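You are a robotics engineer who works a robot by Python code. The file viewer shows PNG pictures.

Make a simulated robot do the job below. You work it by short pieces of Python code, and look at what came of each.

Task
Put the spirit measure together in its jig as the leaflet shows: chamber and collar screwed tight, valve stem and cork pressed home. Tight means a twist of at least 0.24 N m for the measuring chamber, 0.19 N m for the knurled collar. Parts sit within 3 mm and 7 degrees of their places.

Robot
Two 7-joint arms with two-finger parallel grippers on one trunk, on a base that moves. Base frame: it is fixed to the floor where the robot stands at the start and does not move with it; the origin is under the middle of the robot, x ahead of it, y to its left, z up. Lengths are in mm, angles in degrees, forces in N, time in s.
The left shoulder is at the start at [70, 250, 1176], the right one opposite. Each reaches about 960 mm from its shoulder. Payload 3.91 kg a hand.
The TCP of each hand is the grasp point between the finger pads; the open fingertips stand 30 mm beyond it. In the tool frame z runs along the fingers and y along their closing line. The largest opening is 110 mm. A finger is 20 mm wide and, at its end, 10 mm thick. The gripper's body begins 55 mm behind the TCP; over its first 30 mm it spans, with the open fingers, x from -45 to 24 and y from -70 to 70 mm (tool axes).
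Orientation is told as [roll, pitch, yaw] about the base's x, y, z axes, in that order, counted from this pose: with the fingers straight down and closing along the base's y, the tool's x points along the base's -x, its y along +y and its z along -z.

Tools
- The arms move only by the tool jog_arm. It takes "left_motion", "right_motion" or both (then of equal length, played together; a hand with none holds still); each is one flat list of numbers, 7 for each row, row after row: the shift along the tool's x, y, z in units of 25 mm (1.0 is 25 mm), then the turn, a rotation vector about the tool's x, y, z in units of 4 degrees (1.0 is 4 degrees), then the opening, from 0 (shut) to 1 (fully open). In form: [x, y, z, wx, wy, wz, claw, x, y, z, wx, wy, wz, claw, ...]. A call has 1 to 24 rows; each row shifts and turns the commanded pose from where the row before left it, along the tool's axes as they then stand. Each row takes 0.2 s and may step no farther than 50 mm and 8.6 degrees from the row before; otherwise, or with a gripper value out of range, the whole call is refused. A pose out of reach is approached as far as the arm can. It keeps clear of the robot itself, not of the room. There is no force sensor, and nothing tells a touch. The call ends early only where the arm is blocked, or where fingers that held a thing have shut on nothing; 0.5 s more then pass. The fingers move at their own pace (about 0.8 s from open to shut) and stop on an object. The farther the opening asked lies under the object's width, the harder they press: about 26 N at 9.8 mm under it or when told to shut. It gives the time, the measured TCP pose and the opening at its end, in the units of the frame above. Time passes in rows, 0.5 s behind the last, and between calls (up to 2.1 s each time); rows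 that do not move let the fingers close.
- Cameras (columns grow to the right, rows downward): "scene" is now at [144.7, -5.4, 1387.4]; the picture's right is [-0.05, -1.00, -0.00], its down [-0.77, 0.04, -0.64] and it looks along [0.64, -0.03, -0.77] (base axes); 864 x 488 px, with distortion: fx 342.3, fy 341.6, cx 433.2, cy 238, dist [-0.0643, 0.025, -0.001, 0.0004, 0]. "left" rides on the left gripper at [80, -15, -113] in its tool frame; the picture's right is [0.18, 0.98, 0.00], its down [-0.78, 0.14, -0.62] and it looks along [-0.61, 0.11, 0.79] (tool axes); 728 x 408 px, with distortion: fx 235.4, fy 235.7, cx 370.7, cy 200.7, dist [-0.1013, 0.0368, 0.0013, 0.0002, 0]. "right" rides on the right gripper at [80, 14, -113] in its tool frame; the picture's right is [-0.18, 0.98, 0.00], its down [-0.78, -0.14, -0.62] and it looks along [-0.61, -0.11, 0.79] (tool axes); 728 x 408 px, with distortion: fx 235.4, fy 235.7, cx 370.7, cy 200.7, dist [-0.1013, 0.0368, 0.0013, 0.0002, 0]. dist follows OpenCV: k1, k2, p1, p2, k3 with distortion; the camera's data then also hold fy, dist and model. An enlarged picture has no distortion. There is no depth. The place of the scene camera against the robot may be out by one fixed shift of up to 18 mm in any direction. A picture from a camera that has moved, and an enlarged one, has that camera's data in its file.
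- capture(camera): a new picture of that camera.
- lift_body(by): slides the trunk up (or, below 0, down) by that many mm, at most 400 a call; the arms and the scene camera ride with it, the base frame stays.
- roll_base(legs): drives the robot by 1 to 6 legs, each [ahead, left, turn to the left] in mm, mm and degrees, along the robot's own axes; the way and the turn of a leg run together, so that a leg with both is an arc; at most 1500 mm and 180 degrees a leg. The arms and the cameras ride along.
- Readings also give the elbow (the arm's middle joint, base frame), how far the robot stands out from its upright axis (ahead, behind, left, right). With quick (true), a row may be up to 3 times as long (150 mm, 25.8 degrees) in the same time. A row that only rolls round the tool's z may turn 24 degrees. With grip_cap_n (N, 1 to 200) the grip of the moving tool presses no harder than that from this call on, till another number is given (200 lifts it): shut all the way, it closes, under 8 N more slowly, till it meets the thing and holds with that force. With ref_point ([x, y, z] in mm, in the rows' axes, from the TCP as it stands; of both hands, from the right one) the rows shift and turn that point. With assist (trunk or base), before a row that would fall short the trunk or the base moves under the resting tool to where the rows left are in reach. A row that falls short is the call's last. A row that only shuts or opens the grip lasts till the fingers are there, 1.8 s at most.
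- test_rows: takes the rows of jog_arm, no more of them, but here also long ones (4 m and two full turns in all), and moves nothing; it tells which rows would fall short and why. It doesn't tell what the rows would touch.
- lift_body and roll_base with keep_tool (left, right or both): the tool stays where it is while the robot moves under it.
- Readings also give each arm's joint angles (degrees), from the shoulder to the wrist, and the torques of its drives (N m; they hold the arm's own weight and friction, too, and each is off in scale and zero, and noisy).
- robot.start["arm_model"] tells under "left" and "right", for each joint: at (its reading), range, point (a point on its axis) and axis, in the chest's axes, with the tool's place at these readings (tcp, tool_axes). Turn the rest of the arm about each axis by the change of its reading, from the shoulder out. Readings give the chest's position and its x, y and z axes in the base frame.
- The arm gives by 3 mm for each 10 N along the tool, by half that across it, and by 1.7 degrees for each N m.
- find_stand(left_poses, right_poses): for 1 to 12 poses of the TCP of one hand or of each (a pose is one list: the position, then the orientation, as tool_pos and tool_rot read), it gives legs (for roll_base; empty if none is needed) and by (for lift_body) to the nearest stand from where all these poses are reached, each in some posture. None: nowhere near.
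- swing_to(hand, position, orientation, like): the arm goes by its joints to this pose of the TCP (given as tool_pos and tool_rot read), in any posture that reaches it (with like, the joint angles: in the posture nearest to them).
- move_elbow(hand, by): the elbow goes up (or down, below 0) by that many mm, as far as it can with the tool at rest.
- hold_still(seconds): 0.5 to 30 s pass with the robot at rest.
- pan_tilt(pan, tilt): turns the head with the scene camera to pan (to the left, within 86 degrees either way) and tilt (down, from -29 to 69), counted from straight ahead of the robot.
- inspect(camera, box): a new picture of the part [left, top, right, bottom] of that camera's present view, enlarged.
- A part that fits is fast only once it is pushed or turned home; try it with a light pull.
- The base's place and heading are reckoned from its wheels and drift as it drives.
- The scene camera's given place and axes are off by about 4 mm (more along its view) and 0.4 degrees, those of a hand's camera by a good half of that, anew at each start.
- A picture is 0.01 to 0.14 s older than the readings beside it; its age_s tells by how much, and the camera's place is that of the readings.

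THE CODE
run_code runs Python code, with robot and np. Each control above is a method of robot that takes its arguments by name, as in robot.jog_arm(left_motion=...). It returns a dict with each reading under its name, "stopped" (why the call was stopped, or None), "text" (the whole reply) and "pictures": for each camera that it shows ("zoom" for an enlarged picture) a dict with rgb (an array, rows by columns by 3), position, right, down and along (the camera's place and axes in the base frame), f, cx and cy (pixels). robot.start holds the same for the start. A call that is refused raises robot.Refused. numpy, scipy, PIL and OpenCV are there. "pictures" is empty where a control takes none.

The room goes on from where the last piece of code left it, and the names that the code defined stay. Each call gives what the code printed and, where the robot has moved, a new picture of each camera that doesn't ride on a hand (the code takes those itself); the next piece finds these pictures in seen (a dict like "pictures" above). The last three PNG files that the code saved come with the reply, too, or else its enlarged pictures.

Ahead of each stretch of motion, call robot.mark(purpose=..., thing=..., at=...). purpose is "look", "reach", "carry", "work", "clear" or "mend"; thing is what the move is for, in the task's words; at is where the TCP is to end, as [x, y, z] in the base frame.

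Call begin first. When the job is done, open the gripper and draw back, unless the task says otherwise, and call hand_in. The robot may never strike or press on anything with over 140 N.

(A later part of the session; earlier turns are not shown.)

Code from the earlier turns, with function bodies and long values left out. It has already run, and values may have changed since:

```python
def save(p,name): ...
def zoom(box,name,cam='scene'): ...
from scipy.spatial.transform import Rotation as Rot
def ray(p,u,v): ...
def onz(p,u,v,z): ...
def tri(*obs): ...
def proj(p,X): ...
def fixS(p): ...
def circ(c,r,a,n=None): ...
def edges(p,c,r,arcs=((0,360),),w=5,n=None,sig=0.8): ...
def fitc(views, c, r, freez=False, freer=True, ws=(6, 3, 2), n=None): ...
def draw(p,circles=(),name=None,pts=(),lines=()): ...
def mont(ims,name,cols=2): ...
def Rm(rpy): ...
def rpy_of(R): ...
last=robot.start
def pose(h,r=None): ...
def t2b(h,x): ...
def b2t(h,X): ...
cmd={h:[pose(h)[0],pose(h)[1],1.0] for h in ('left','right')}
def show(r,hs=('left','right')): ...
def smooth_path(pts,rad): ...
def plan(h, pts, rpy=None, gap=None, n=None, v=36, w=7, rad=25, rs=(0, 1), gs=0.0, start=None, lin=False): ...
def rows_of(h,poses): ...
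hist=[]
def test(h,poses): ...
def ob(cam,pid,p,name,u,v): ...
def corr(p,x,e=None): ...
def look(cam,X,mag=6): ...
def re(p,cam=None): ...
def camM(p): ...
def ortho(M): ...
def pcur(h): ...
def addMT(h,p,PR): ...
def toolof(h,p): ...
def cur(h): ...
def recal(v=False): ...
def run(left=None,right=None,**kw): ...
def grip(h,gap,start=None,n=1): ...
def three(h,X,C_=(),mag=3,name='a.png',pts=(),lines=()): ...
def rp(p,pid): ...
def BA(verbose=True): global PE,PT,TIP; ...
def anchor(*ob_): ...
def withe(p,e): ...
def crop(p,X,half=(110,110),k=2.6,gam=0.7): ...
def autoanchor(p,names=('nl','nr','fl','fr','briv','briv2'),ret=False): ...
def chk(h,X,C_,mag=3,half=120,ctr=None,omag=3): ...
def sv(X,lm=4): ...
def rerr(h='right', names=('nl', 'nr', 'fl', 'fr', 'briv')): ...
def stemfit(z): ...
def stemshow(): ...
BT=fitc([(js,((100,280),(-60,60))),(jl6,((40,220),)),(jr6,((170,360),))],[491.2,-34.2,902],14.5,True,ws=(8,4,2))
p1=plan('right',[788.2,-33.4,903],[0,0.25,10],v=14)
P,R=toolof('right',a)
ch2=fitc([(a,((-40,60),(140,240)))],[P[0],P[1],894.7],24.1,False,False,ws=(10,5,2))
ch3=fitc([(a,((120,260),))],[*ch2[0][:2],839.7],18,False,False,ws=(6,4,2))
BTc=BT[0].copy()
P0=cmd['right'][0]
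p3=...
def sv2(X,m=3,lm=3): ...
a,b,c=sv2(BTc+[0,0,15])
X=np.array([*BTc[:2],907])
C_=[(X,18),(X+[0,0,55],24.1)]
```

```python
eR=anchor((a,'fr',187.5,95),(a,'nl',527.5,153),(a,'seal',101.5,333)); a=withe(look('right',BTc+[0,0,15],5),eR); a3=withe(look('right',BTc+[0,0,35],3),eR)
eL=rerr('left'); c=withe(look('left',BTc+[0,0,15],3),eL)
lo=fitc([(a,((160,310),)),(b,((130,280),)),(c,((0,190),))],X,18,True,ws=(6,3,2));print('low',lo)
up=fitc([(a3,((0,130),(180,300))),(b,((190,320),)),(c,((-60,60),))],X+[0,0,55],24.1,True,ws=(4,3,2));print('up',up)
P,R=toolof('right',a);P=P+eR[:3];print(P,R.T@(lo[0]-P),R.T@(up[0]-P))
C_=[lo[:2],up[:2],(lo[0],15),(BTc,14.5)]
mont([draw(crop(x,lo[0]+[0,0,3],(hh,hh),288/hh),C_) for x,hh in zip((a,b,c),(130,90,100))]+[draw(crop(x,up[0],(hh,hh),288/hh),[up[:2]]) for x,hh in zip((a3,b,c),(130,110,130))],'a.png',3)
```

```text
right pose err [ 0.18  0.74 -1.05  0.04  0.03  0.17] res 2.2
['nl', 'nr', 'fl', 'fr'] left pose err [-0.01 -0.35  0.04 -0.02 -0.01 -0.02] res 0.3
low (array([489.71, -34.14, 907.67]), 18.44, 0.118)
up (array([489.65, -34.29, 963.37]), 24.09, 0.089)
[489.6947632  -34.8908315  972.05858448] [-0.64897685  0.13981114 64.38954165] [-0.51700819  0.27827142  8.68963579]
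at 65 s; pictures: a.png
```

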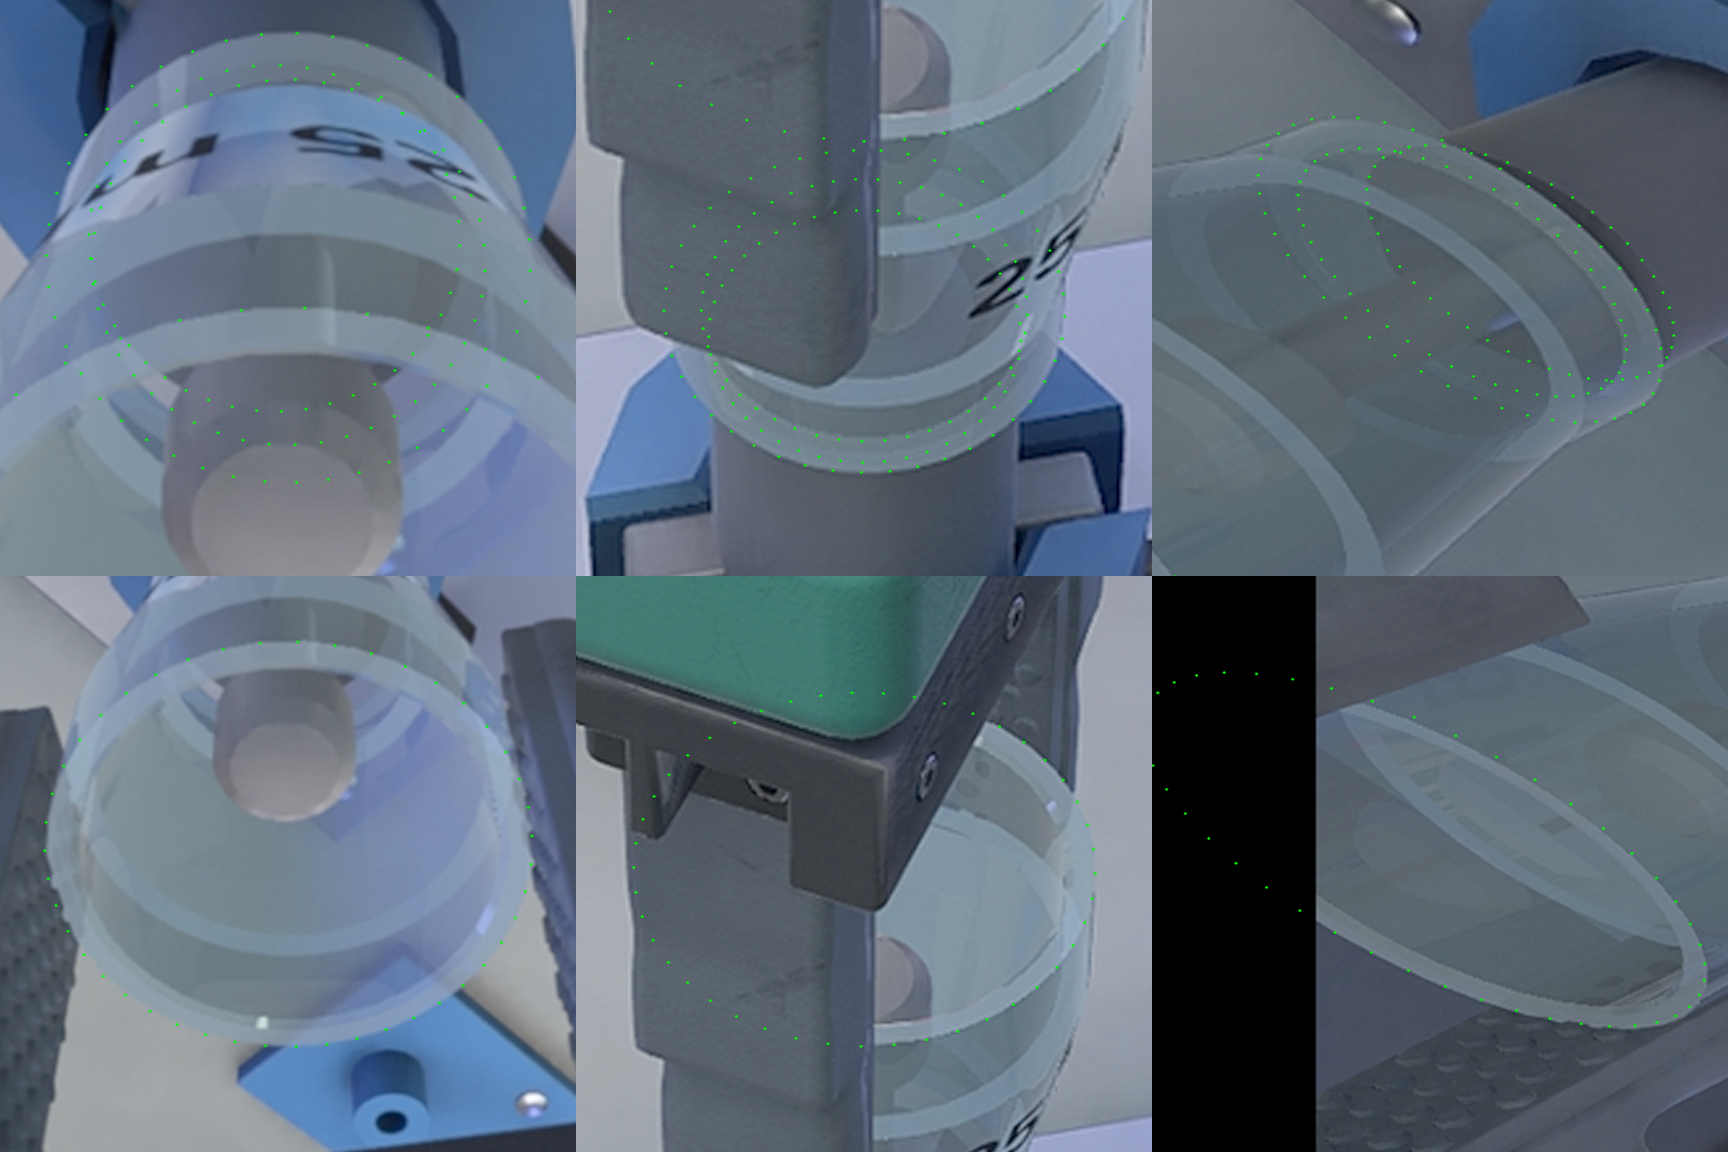

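```python
robot.mark(purpose='carry',thing='measuring chamber',at=[491.2,-35.9,963])
r=run(right=plan('right',[[491.2,-35.9,970],[491.2,-35.9,962.5]],n=6,rad=1))
def chamfit(z,show=True,ws=(7,4,2)):
    global a,b,c,lo,up
    b=autoanchor(look('scene',BTc+[0,0,10])); c=withe(look('left',BTc+[0,0,15],3),rerr('left')); a=look('right',BTc+[0,0,15],3)
    lo=fitc([(b,((130,280),)),(c,((0,190),))],[*BTc[:2],z],18.1,True,False,ws=ws);print('low',lo)
    up=(lo[0]+[0,0,55.5],24.1)
    if show: mont([draw(crop(x,lo[0]+[0,0,20],(hh,hh),288/hh),[lo[:2],up[:2]]) for x,hh in zip((a,b,c),(180,160,200))],'a.png',3)
chamfit(898.5)
```

```text
t 66.4 stopped None chest [3.4, 1.1, 1178.6]
right [492.9, -36.5, 963.6] [0.1, -0.1, 64.2] gap 47.1 q [87.6, 25.6, -91.0, 111.0, -92.8, 88.6, -158.7] tau [27.25, 0.82, 11.78, 1.61, -0.14, 0.48, -0.03] el [437.6, -404.2, 1162.0]
right err [ 1.7 -0.6  1.1] [0.13 0.05 0.2 ]
right now [491.98 -34.95 965.09] [ 0.2  -0.1  64.23] err [0.78 0.95 2.59]
['nr', 'fl', 'fr'] scene pose err [-0.06 -0.06 -0.02 -0.01  0.01 -0.  ] res 0.5
['nl', 'nr', 'fl', 'fr'] left pose err [-0.03 -0.36 -0.01 -0.01 -0.01 -0.03] res 0.3
low (array([492.24, -34.73, 898.66]), 18.1, 0.117)
at 66 s; pictures: scene, a.png
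```

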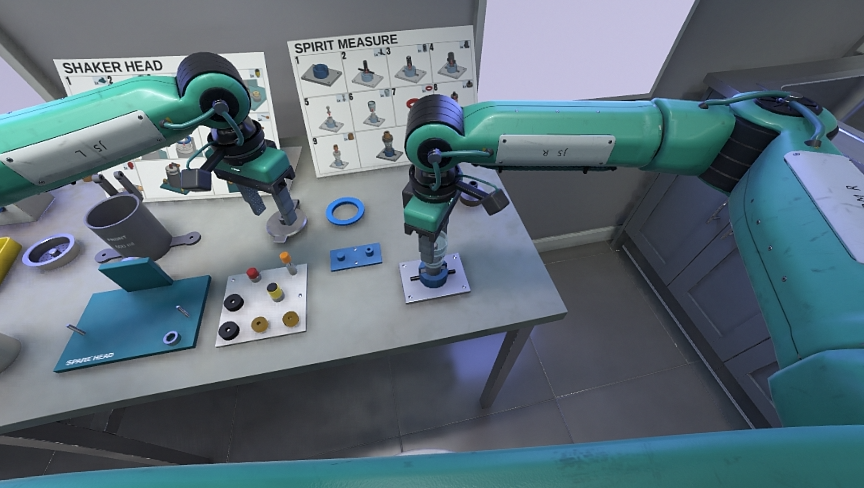

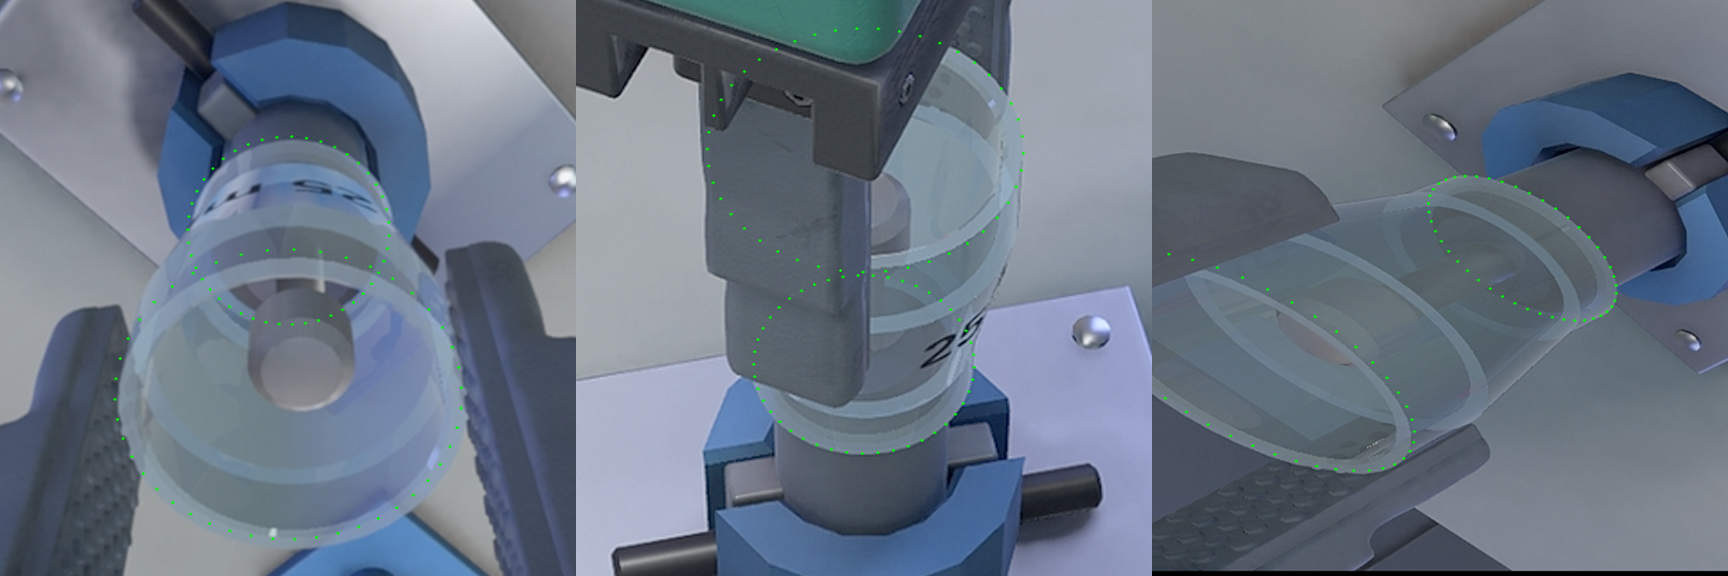

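```python
robot.mark(purpose='carry',thing='measuring chamber',at=[490.7,-35.8,959])
r=run(right=plan('right',[490.7,-35.8,958.5],n=3))
chamfit(896)
```

```text
t 67.3 stopped None chest [3.4, 0.6, 1179.3]
right [493.2, -34.7, 962.7] [0.0, 0.0, 64.2] gap 47.1 q [87.5, 25.4, -91.1, 110.9, -93.0, 88.6, -158.6] tau [22.62, 0.67, 8.52, 1.64, -0.36, 0.41, -0.04] el [441.0, -401.6, 1163.7]
right err [2.5 1.1 4.2] [-0.  -0.   0.2]
right now [491.63 -35.56 963.78] [ 0.1  -0.08 64.15] err [0.93 0.24 5.28]
['nr', 'fr'] scene pose err [-0.03 -0.1  -0.   -0.01  0.   -0.01] res 0.2
['nl', 'nr', 'fl', 'fr'] left pose err [-0.02 -0.32  0.01 -0.02 -0.01 -0.03] res 0.3
low (array([491.98, -34.36, 897.56]), 18.1, 0.063)
at 67 s; pictures: scene, a.png
```

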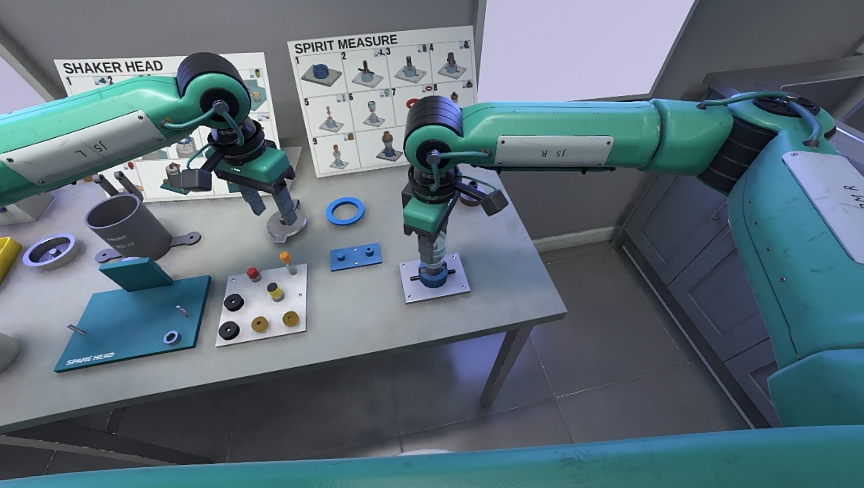

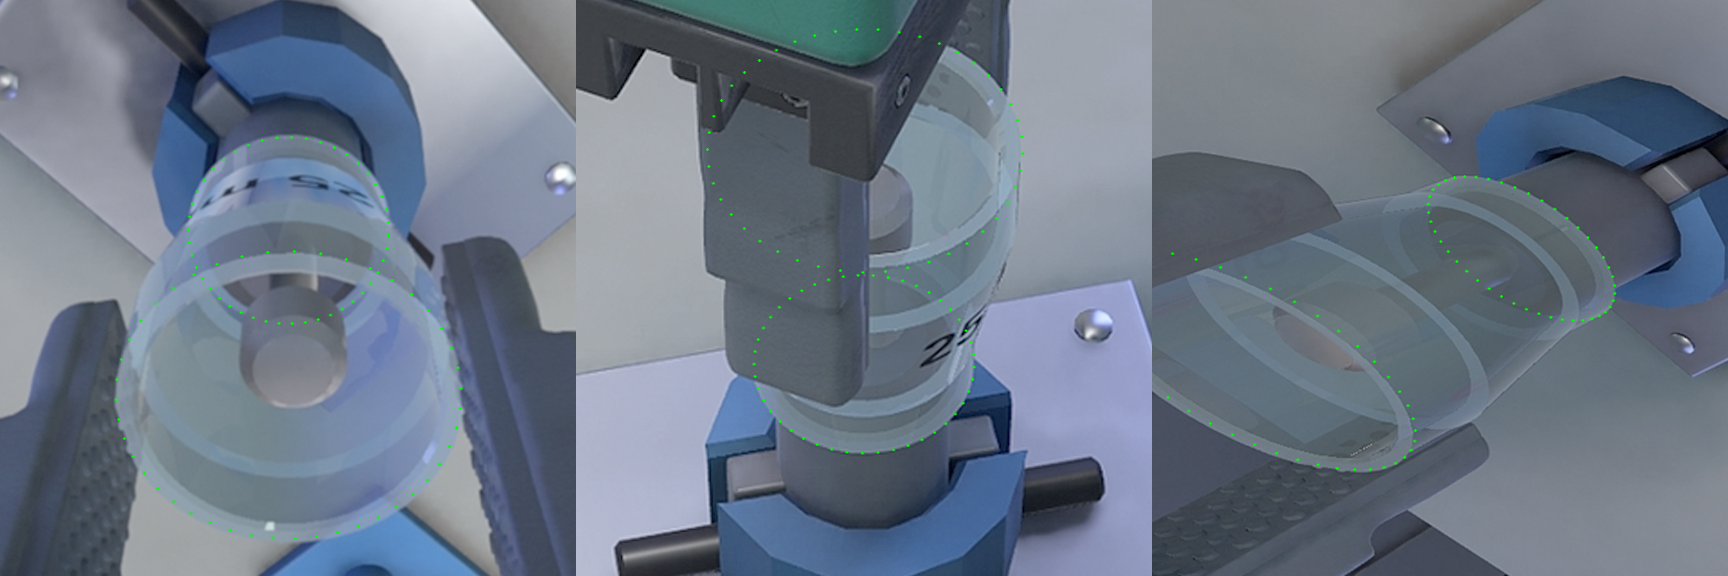

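```python
def screw(h,deg,dz,off=(0,0),step=15,start=None,dxy=(0,0),gap=None,dz0=0):
    P0,R0_,g=start or cmd[h]; o=np.array([*off,0.]); C=P0+R0_@o; n=max(1,int(np.ceil(abs(deg)/step))); out=[]
    for i in range(1,n+1):
        t=i/n; R=R0_@Rot.from_euler('z',deg*t,degrees=True).as_matrix()
        out.append((C+np.array([*dxy,dz])*t+[0,0,dz0]-R@o,R,g if gap is None else gap/110))
    return out
robot.mark(purpose='work',thing='measuring chamber',at=[490.7,-35.5,960])
r=run(right=screw('right',120,-0.9,(-0.5,0.1),dxy=(-0.4,-0.2),dz0=1.4),grip_cap_n=10)
chamfit(896.5)
```

```text
t 69.3 stopped None chest [5.3, 1.4, 1180.2]
right [490.0, -34.6, 961.8] [0.5, -0.2, -55.7] gap 47.2 q [84.9, 25.5, -88.4, 111.6, -95.2, 90.8, -38.3] tau [26.18, 0.77, 9.75, 1.96, 0.1, 0.89, 0.07] el [439.6, -404.1, 1149.6]
right err [-0.07  0.55  2.8 ] [ 0.12 -0.53  0.3 ]
right now [488.38 -35.14 962.44] [  0.49  -0.19 -55.71] err [-1.69  0.01  3.44]
['nr', 'fr'] scene pose err [-0.03 -0.09 -0.01 -0.01  0.   -0.01] res 0.3
['nl', 'nr', 'fl', 'fr'] left pose err [-0.03 -0.36 -0.01 -0.01 -0.01 -0.03] res 0.3
low (array([490.92, -35.23, 897.28]), 18.1, 0.069)
at 69 s; pictures: scene, a.png
```

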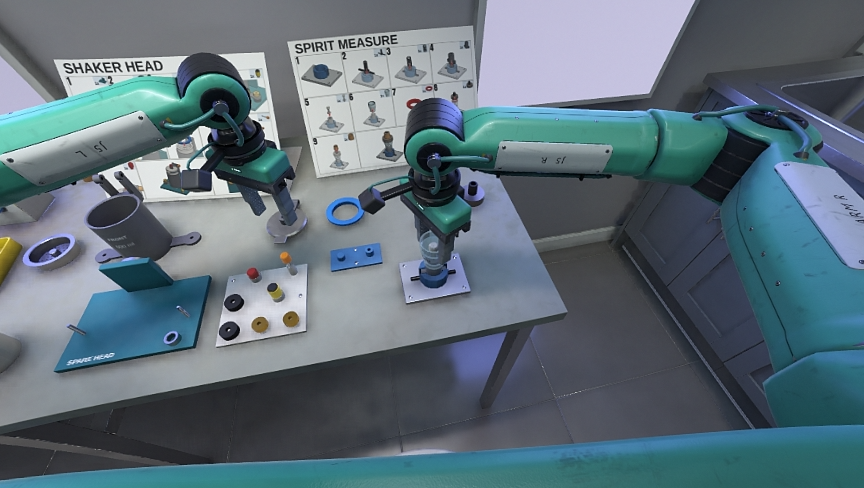

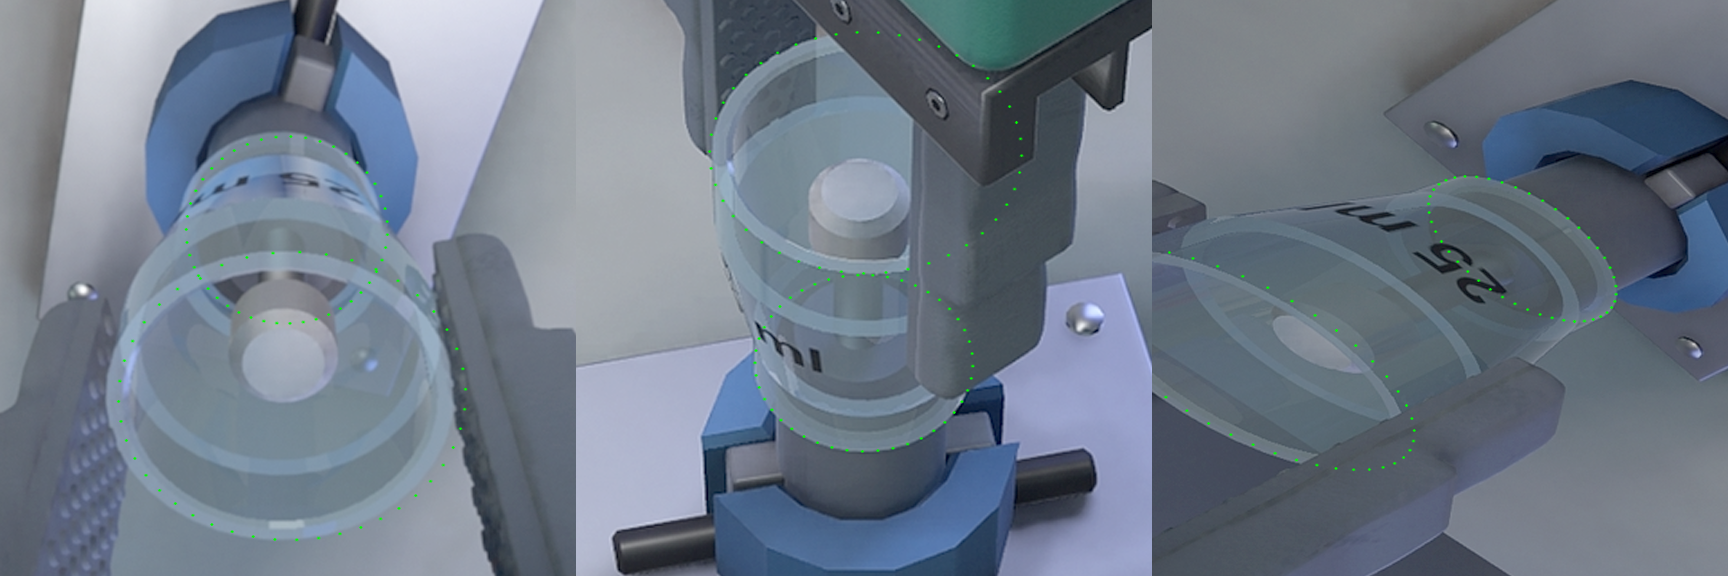

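```python
def tau(h,n=1): return last[h+'_joint torques'][6]
robot.mark(purpose='work',thing='measuring chamber',at=[491,-35,959])
r=run(right=screw('right',100,-0.6,(-0.5,0.1),dxy=(0.4,0.2)))
chamfit(896.5)
```

```text
t 71.1 stopped None chest [4.6, 1.0, 1180.1]
right [490.8, -34.5, 961.9] [0.1, 0.4, -156.1] gap 47.2 q [82.2, 25.1, -85.3, 111.1, -96.7, 93.7, 61.5] tau [25.58, -1.37, 10.0, 2.46, 0.09, 0.36, 0.07] el [438.5, -399.9, 1131.3]
right err [-0.45  0.51  3.5 ] [ 0.07 -0.41 -0.1 ]
right now [490.14 -33.99 962.56] [ 4.0000e-02  3.1000e-01 -1.5602e+02] err [-1.1   1.02  4.16]
['nr', 'fr'] scene pose err [-0.02 -0.06  0.   -0.01  0.   -0.  ] res 0.2
['nl', 'nr', 'fl', 'fr'] left pose err [-0.05 -0.27 -0.   -0.01 -0.01 -0.02] res 0.2
low (array([490.89, -34.98, 896.48]), 18.1, 0.073)
at 71 s; pictures: scene, a.png
```

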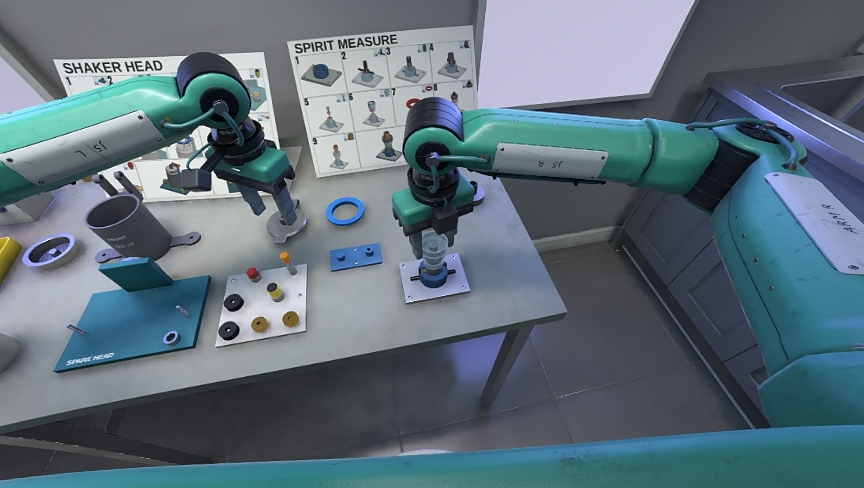

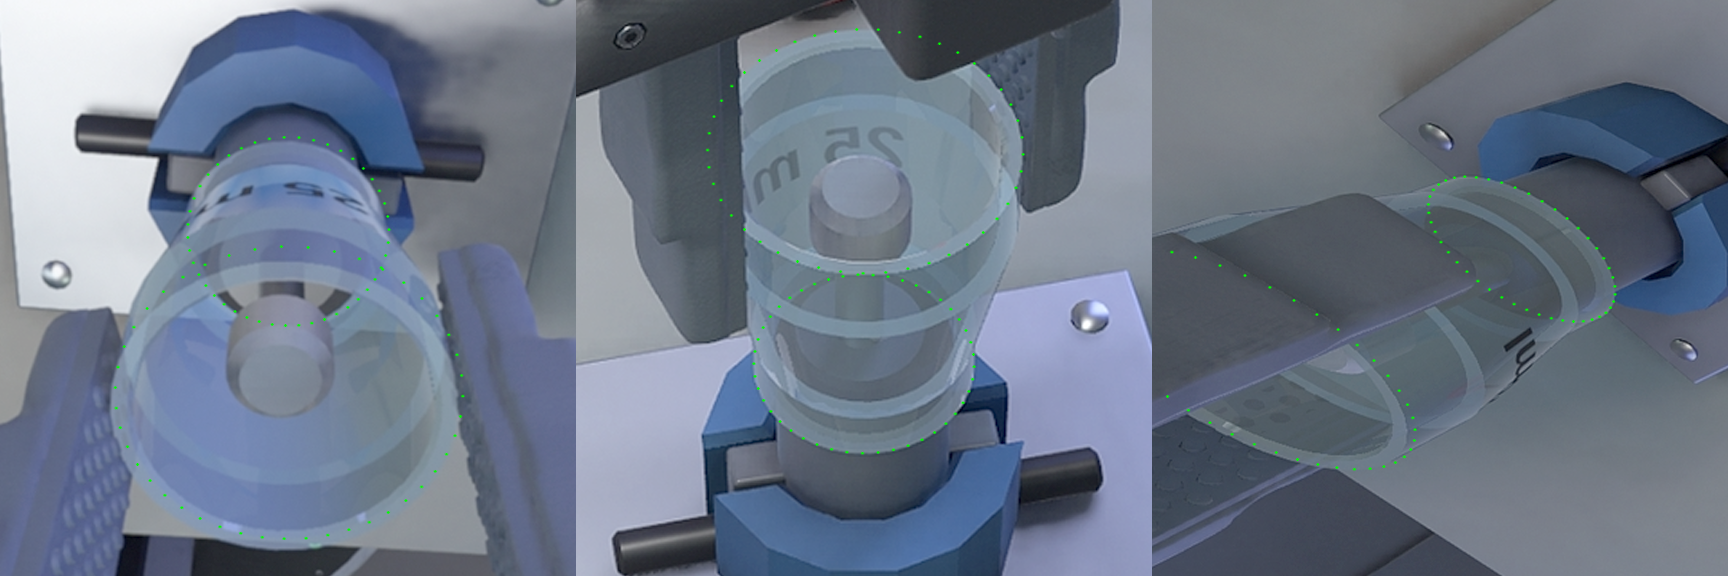

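```python
robot.mark(purpose='work',thing='measuring chamber',at=[491,-35,959])
r=run(right=screw('right',100,-0.2,(-0.5,0.1)))
chamfit(896)
```

```text
t 72.9 stopped None chest [4.0, 1.6, 1179.2]
right [490.6, -34.5, 961.4] [-0.2, 0.1, 103.7] gap 47.2 q [79.5, 24.9, -82.3, 111.1, -98.2, 96.4, 161.2] tau [24.78, 0.33, 10.04, 2.22, -0.12, 0.52, 0.07] el [434.1, -400.7, 1114.2]
right err [-0.45  1.27  3.2 ] [-0.05 -0.22 -0.3 ]
right now [490.38 -34.6  961.68] [ -0.19   0.12 103.82] err [-0.67  1.16  3.48]
['nr', 'fr'] scene pose err [-0.01 -0.05  0.   -0.    0.   -0.  ] res 0.2
['nl', 'nr', 'fl', 'fr'] left pose err [ 0.01 -0.3   0.03 -0.01 -0.01 -0.02] res 0.3
low (array([491.21, -33.99, 895.95]), 18.1, 0.063)
at 73 s; pictures: scene, a.png
```

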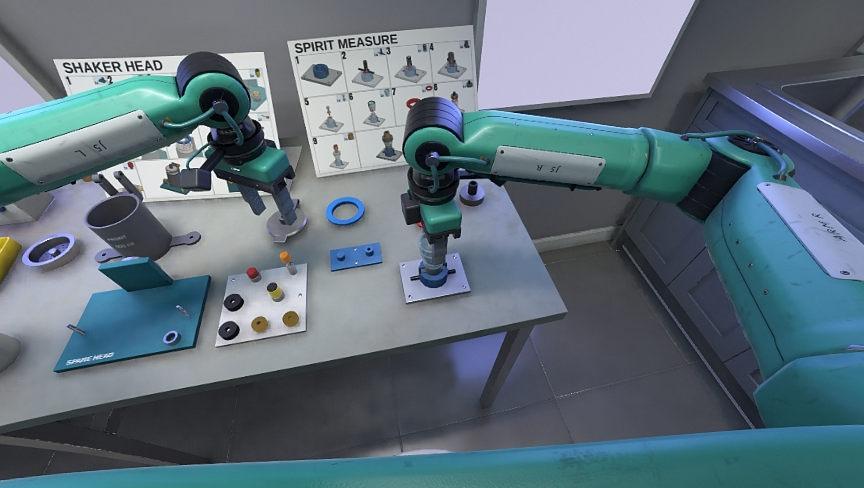

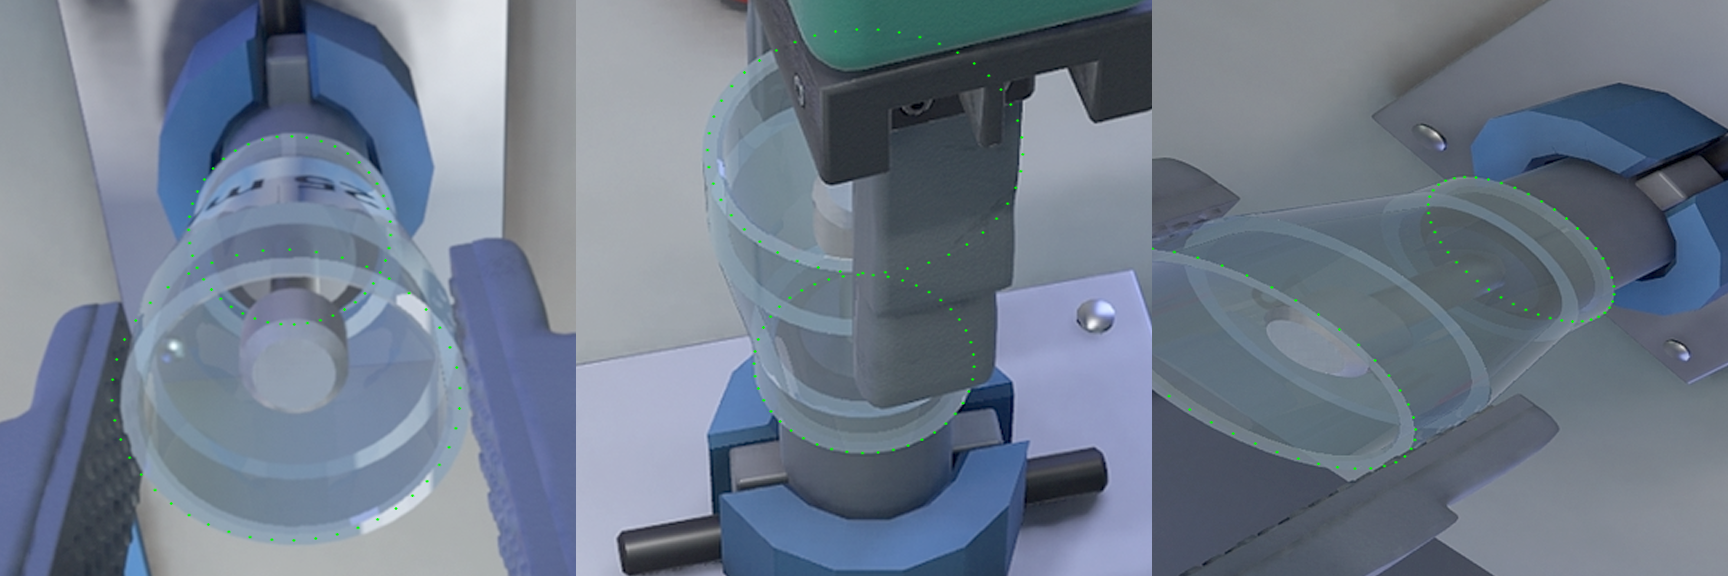

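```python
robot.mark(purpose='work',thing='measuring chamber',at=[491,-35,959])
P,R,g=cmd['right']; C0=P+R@np.array([-0.5,0.1,0]); print(C0)
p0=[(np.array([491.2,-35.2,959.3]),R,64/110)]
p0=p0+grip('right',64,p0[-1])
p1=screw('right',-320,0,step=23,start=p0[-1]); p2=grip('right',0,p1[-1])
r=run(right=p0+p1+p2)
a0=look('right',BTc+[0,0,20],4)
r=run(right=screw('right',105,-1.4))
a1=look('right',BTc+[0,0,20],4); mont([a0['rgb'],a1['rgb']],'b.png')
chamfit(895.4)
```

```text
[490.82930617 -35.30676586 958.2       ]
t 77.8 stopped None chest [5.1, 1.5, 1181.7]
right [490.4, -35.2, 960.5] [-0.1, 0.2, 64.3] gap 47.1 q [86.8, 25.3, -90.7, 111.2, -93.8, 89.3, -158.2] tau [28.21, -0.58, 11.66, 1.77, -0.19, 0.46, 0.0] el [436.1, -401.0, 1157.1]
right err [-0.8  0.   1.2] [-0.22 -0.    0.3 ]
right now [489.49 -34.5  960.24] [-0.18  0.29 64.09] err [-1.71  0.7   0.94]
t 79.6 stopped None chest [4.7, 1.6, 1175.1]
right [490.8, -35.2, 959.4] [0.1, -0.1, -41.3] gap 47.1 q [85.8, 25.4, -89.0, 111.2, -94.1, 90.6, -53.0] tau [25.75, 1.25, 10.92, 2.04, -0.21, 0.56, 0.02] el [438.0, -405.7, 1147.4]
right err [-0.4  0.   1.5] [ 0.01 -0.14 -0.3 ]
right now [490.32 -34.41 960.79] [ 2.000e-02 -7.000e-02 -4.122e+01] err [-0.88  0.79  2.89]
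['nr', 'fr'] scene pose err [-0.01 -0.09  0.01 -0.01 -0.   -0.01] res 0.2
['nl', 'nr', 'fl', 'fr'] left pose err [ 0.01 -0.44 -0.06 -0.01 -0.01 -0.04] res 0.5
low (array([491.61, -35.29, 895.51]), 18.1, 0.066)
at 80 s; pictures: scene, b.png, a.png
```

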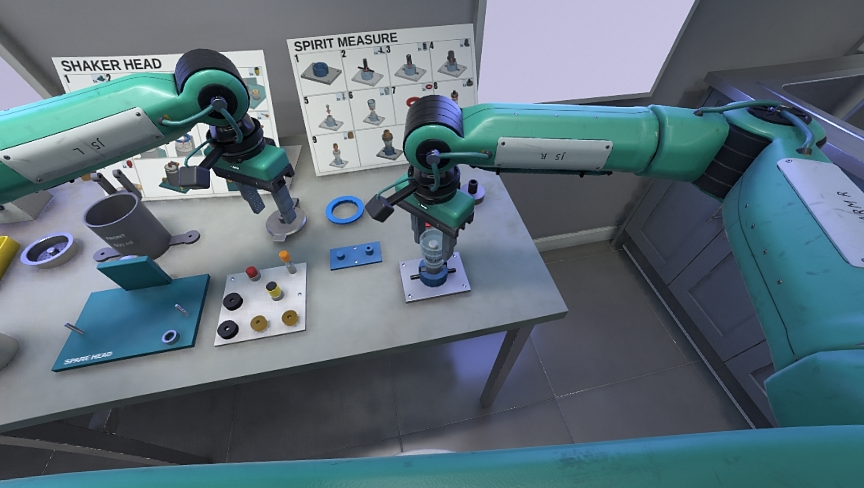

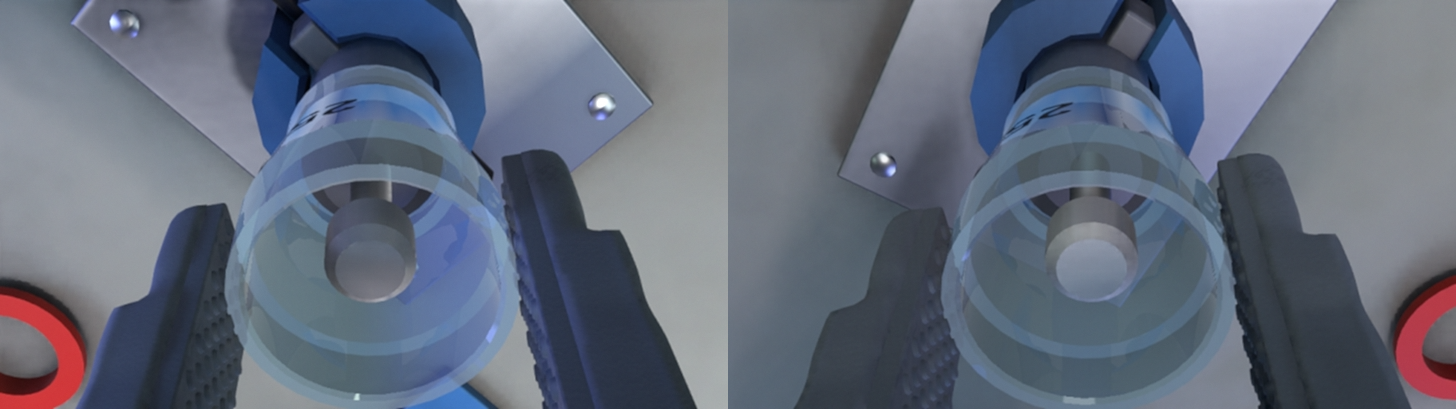

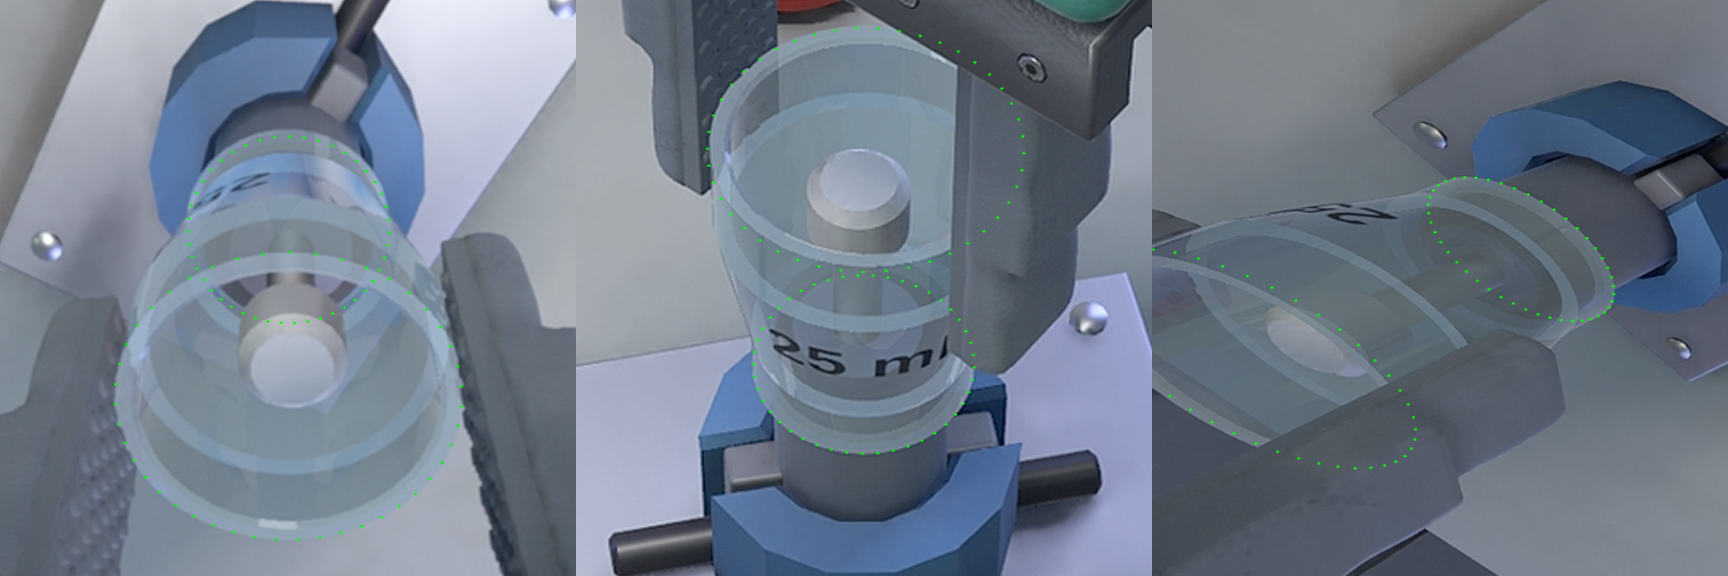

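```python
robot.mark(purpose='work',thing='measuring chamber',at=[491,-35,958])
for k in range(3):
    r=run(right=screw('right',72,-0.35),quiet=True); print(r['right_tool_pos'],r['right_tool_rot'],r['right_joint angles'][6],r['right_joint torques'],rpy_of(cmd['right'][1]).round(1),r['stopped'])
    if tau('right')>0.17 or r['stopped']: break
a1=look('right',BTc+[0,0,20],4); mont([a0['rgb'],a1['rgb']],'b.png')
chamfit(894.5)
```

```text
[491.8, -34.8, 960.6] [0.2, 0.0, -113.0] 18.7 [25.33, 0.8, 11.0, 2.05, -0.14, 0.56, 0.0] [   0.    0. -113.] None
[492.1, -34.7, 960.2] [0.2, 0.2, 174.9] 90.4 [25.56, 1.07, 10.78, 2.02, -0.04, 0.6, -0.01] [  0.   0. 175.] None
[492.8, -34.9, 958.6] [0.0, 0.0, 103.1] 161.7 [24.42, 0.64, 9.87, 2.21, -0.05, 0.46, 0.08] [  0.   0. 103.] None
['nr', 'fr'] scene pose err [-0.05 -0.08 -0.02 -0.01  0.01 -0.01] res 0.2
['nl', 'nr', 'fl', 'fr'] left pose err [ 0.03 -0.27  0.03 -0.01 -0.01 -0.03] res 0.3
low (array([491.29, -33.95, 894.12]), 18.1, 0.065)
at 84 s; pictures: scene, b.png, a.png
```

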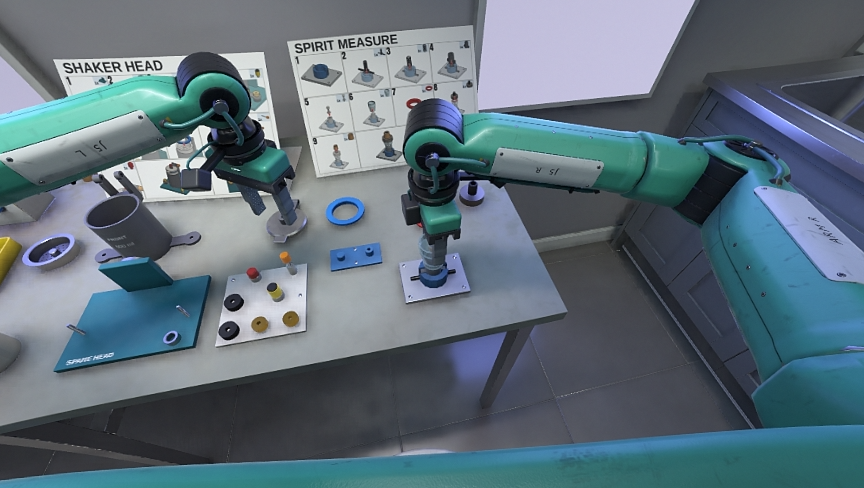

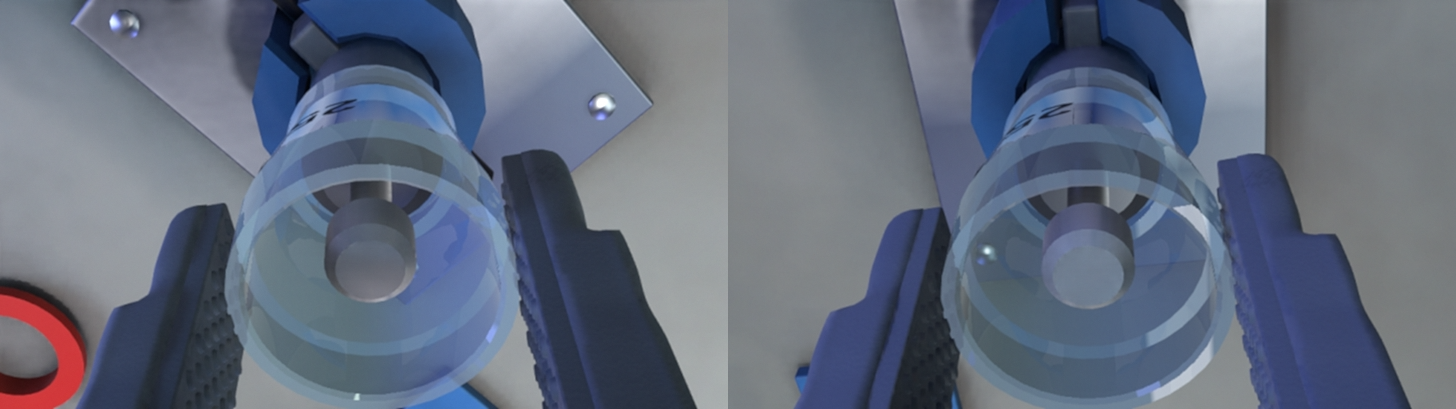

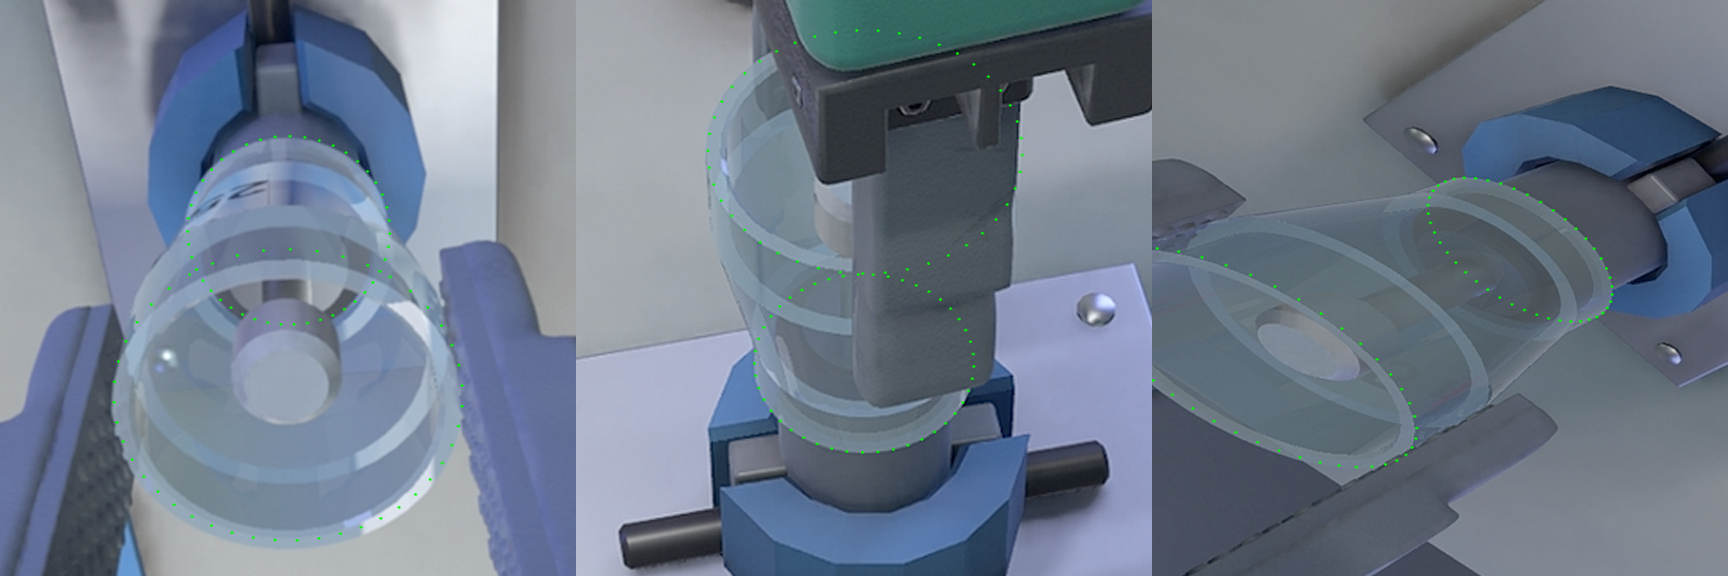

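```python
robot.mark(purpose='work',thing='measuring chamber',at=[491,-35,957])
P,R,g=cmd['right']
p0=[(np.array([491.2,-35.2,958.0]),R,64/110)]
p0=p0+grip('right',64,p0[-1])
p1=screw('right',-321,0,step=23,start=p0[-1]); p2=grip('right',0,p1[-1])
r=run(right=p0+p1+p2)
def inhand(h='right'): return robot.inspect(camera=h,box=[290,110,472,212])['pictures']['zoom']['rgb']
i0=inhand()
for k in range(7):
    r=run(right=screw('right',45,-0.9 if k==0 else -0.25),quiet=True); print(r['right_tool_pos'],r['right_tool_rot'],r['right_joint angles'][6],r['right_joint torques'],rpy_of(cmd['right'][1]).round(1),r['stopped'])
    if tau('right')>0.15 or r['stopped']: break
mont([i0,inhand()],'b.png')
chamfit(893.5)
```

```text
t 88.9 stopped None chest [4.6, 0.4, 1180.2]
right [491.3, -34.2, 960.7] [-0.2, -0.2, 64.2] gap 47.1 q [86.8, 25.3, -90.9, 111.2, -94.0, 88.8, -158.2] tau [26.11, -0.73, 10.93, 2.49, 0.09, 0.37, 0.02] el [440.6, -402.3, 1159.9]
right err [0.1 1.  2.7] [ 0.09 -0.27  0.2 ]
right now [490.93 -33.47 961.07] [-0.23 -0.22 64.17] err [-0.27  1.73  3.07]
[491.6, -34.2, 960.4] [-0.1, -0.1, 18.9] -113.0 [24.21, -0.21, 9.97, 1.9, 0.01, 0.54, 0.03] [ 0.  0. 19.] None
[490.4, -34.7, 958.6] [0.1, 0.2, -25.8] -68.6 [25.92, 2.32, 10.69, 2.1, -0.12, 0.8, 0.13] [  0.   0. -26.] None
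[492.0, -35.5, 957.0] [-0.1, 0.2, -70.9] -23.7 [27.16, 1.21, 11.77, 2.16, -0.13, 0.59, 0.17] [  0.   0. -71.] None
['nr', 'fr'] scene pose err [-0.04 -0.08 -0.01 -0.01  0.   -0.01] res 0.2
['nl', 'nr', 'fl', 'fr'] left pose err [ 0.01 -0.3   0.03 -0.01 -0.01 -0.02] res 0.3
low (array([491.4 , -34.84, 893.8 ]), 18.1, 0.07)
at 92 s; pictures: scene, b.png, a.png
```

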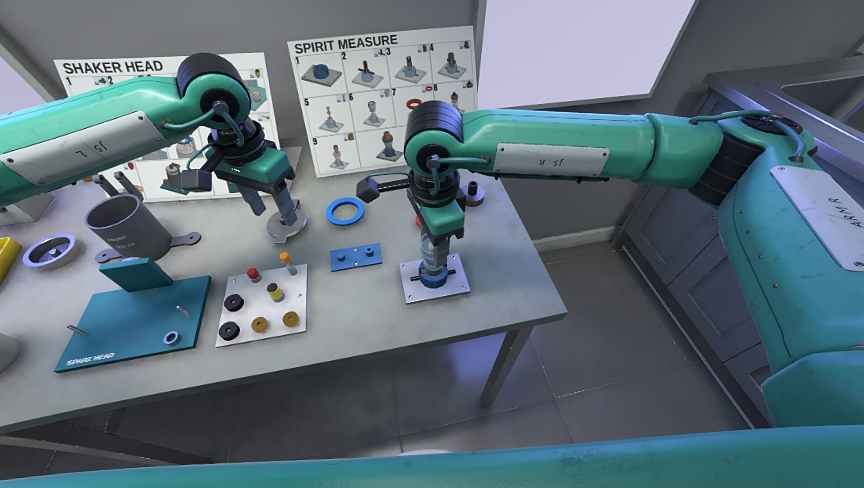

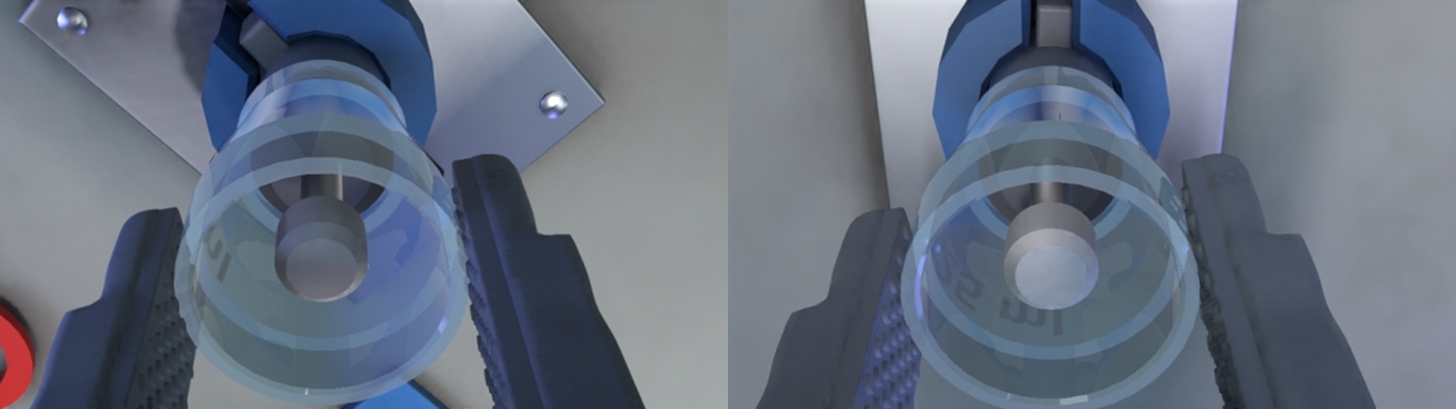

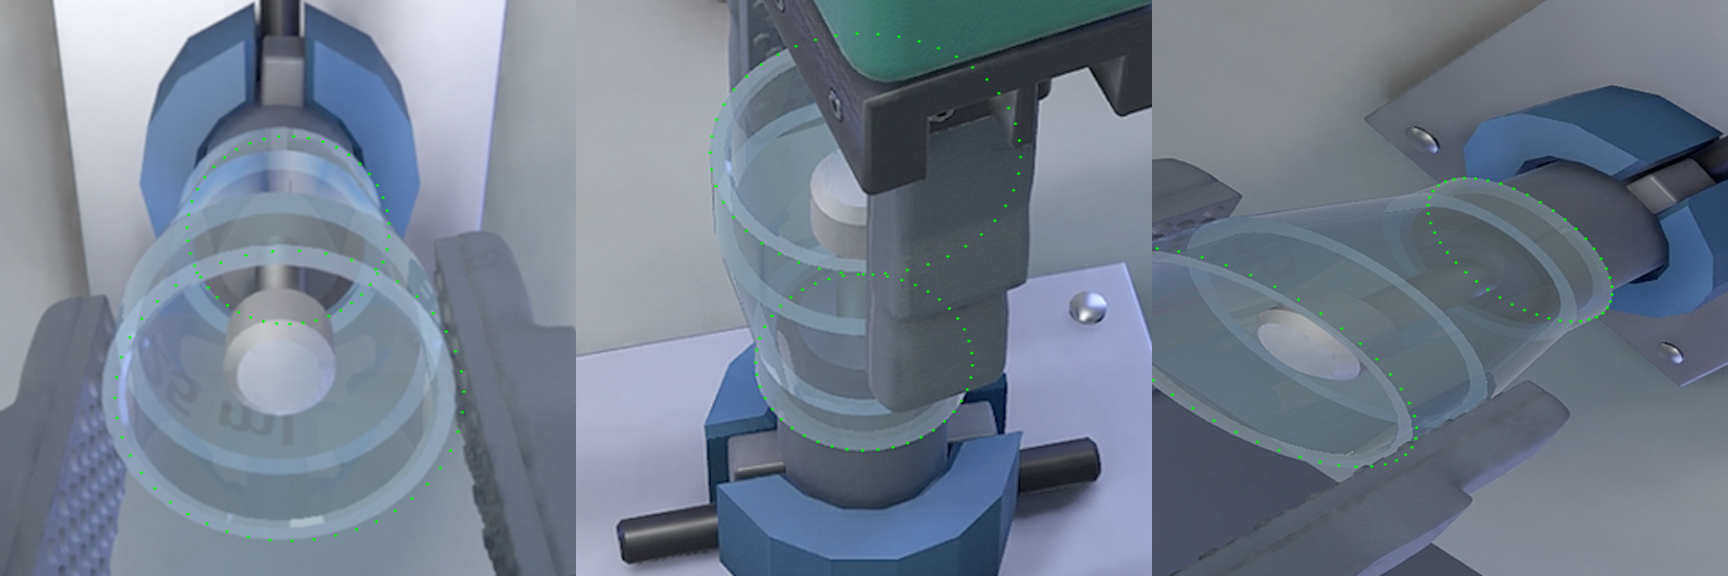

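```python
free=[h_['right_joint torques'][6] for h_ in hist if h_['clock']<67.5]; print('baseline',np.mean(free).round(3),np.std(free).round(3),len(free))
def taus(h,n=3):
    global last
    v=[last[h+'_joint torques'][6]]
    for _ in range(n-1):
        last=robot.hold_still(seconds=0.5); v.append(last[h+'_joint torques'][6])
    return v
ims=[inhand()]
robot.mark(purpose='work',thing='measuring chamber',at=[491,-35,957])
for k in range(3):
    r=run(right=(grip('right',0) if k==0 else [])+screw('right',5,0,step=2.5),quiet=True,grip_cap_n=20); t=taus('right',2)
    print(r['right_tool_rot'],r['right_finger_gap'],r['right_joint angles'][6],r['right_joint torques'],rpy_of(cmd['right'][1]).round(1),t,r['stopped']); ims.append(inhand())
    if np.mean(t)>0.31: break
mont(ims,'a.png')
```

```text
baseline -0.001 0.021 33
[0.1, 0.0, -75.3] 46.6 -19.0 [29.63, -1.14, 13.23, 1.82, -0.09, 0.29, 0.33] [  0.   0. -76.] [0.33, 0.24] None
[0.0, -0.3, -80.0] 47.0 -14.4 [28.36, 0.78, 13.19, 1.8, -0.08, 0.59, 0.3] [  0.   0. -81.] [0.3, 0.3] None
[0.1, -0.1, -85.1] 46.4 -9.4 [27.93, 1.36, 11.86, 2.01, -0.1, 0.55, 0.35] [  0.   0. -86.] [0.35, 0.34] None
at 97 s; pictures: scene, a.png
```

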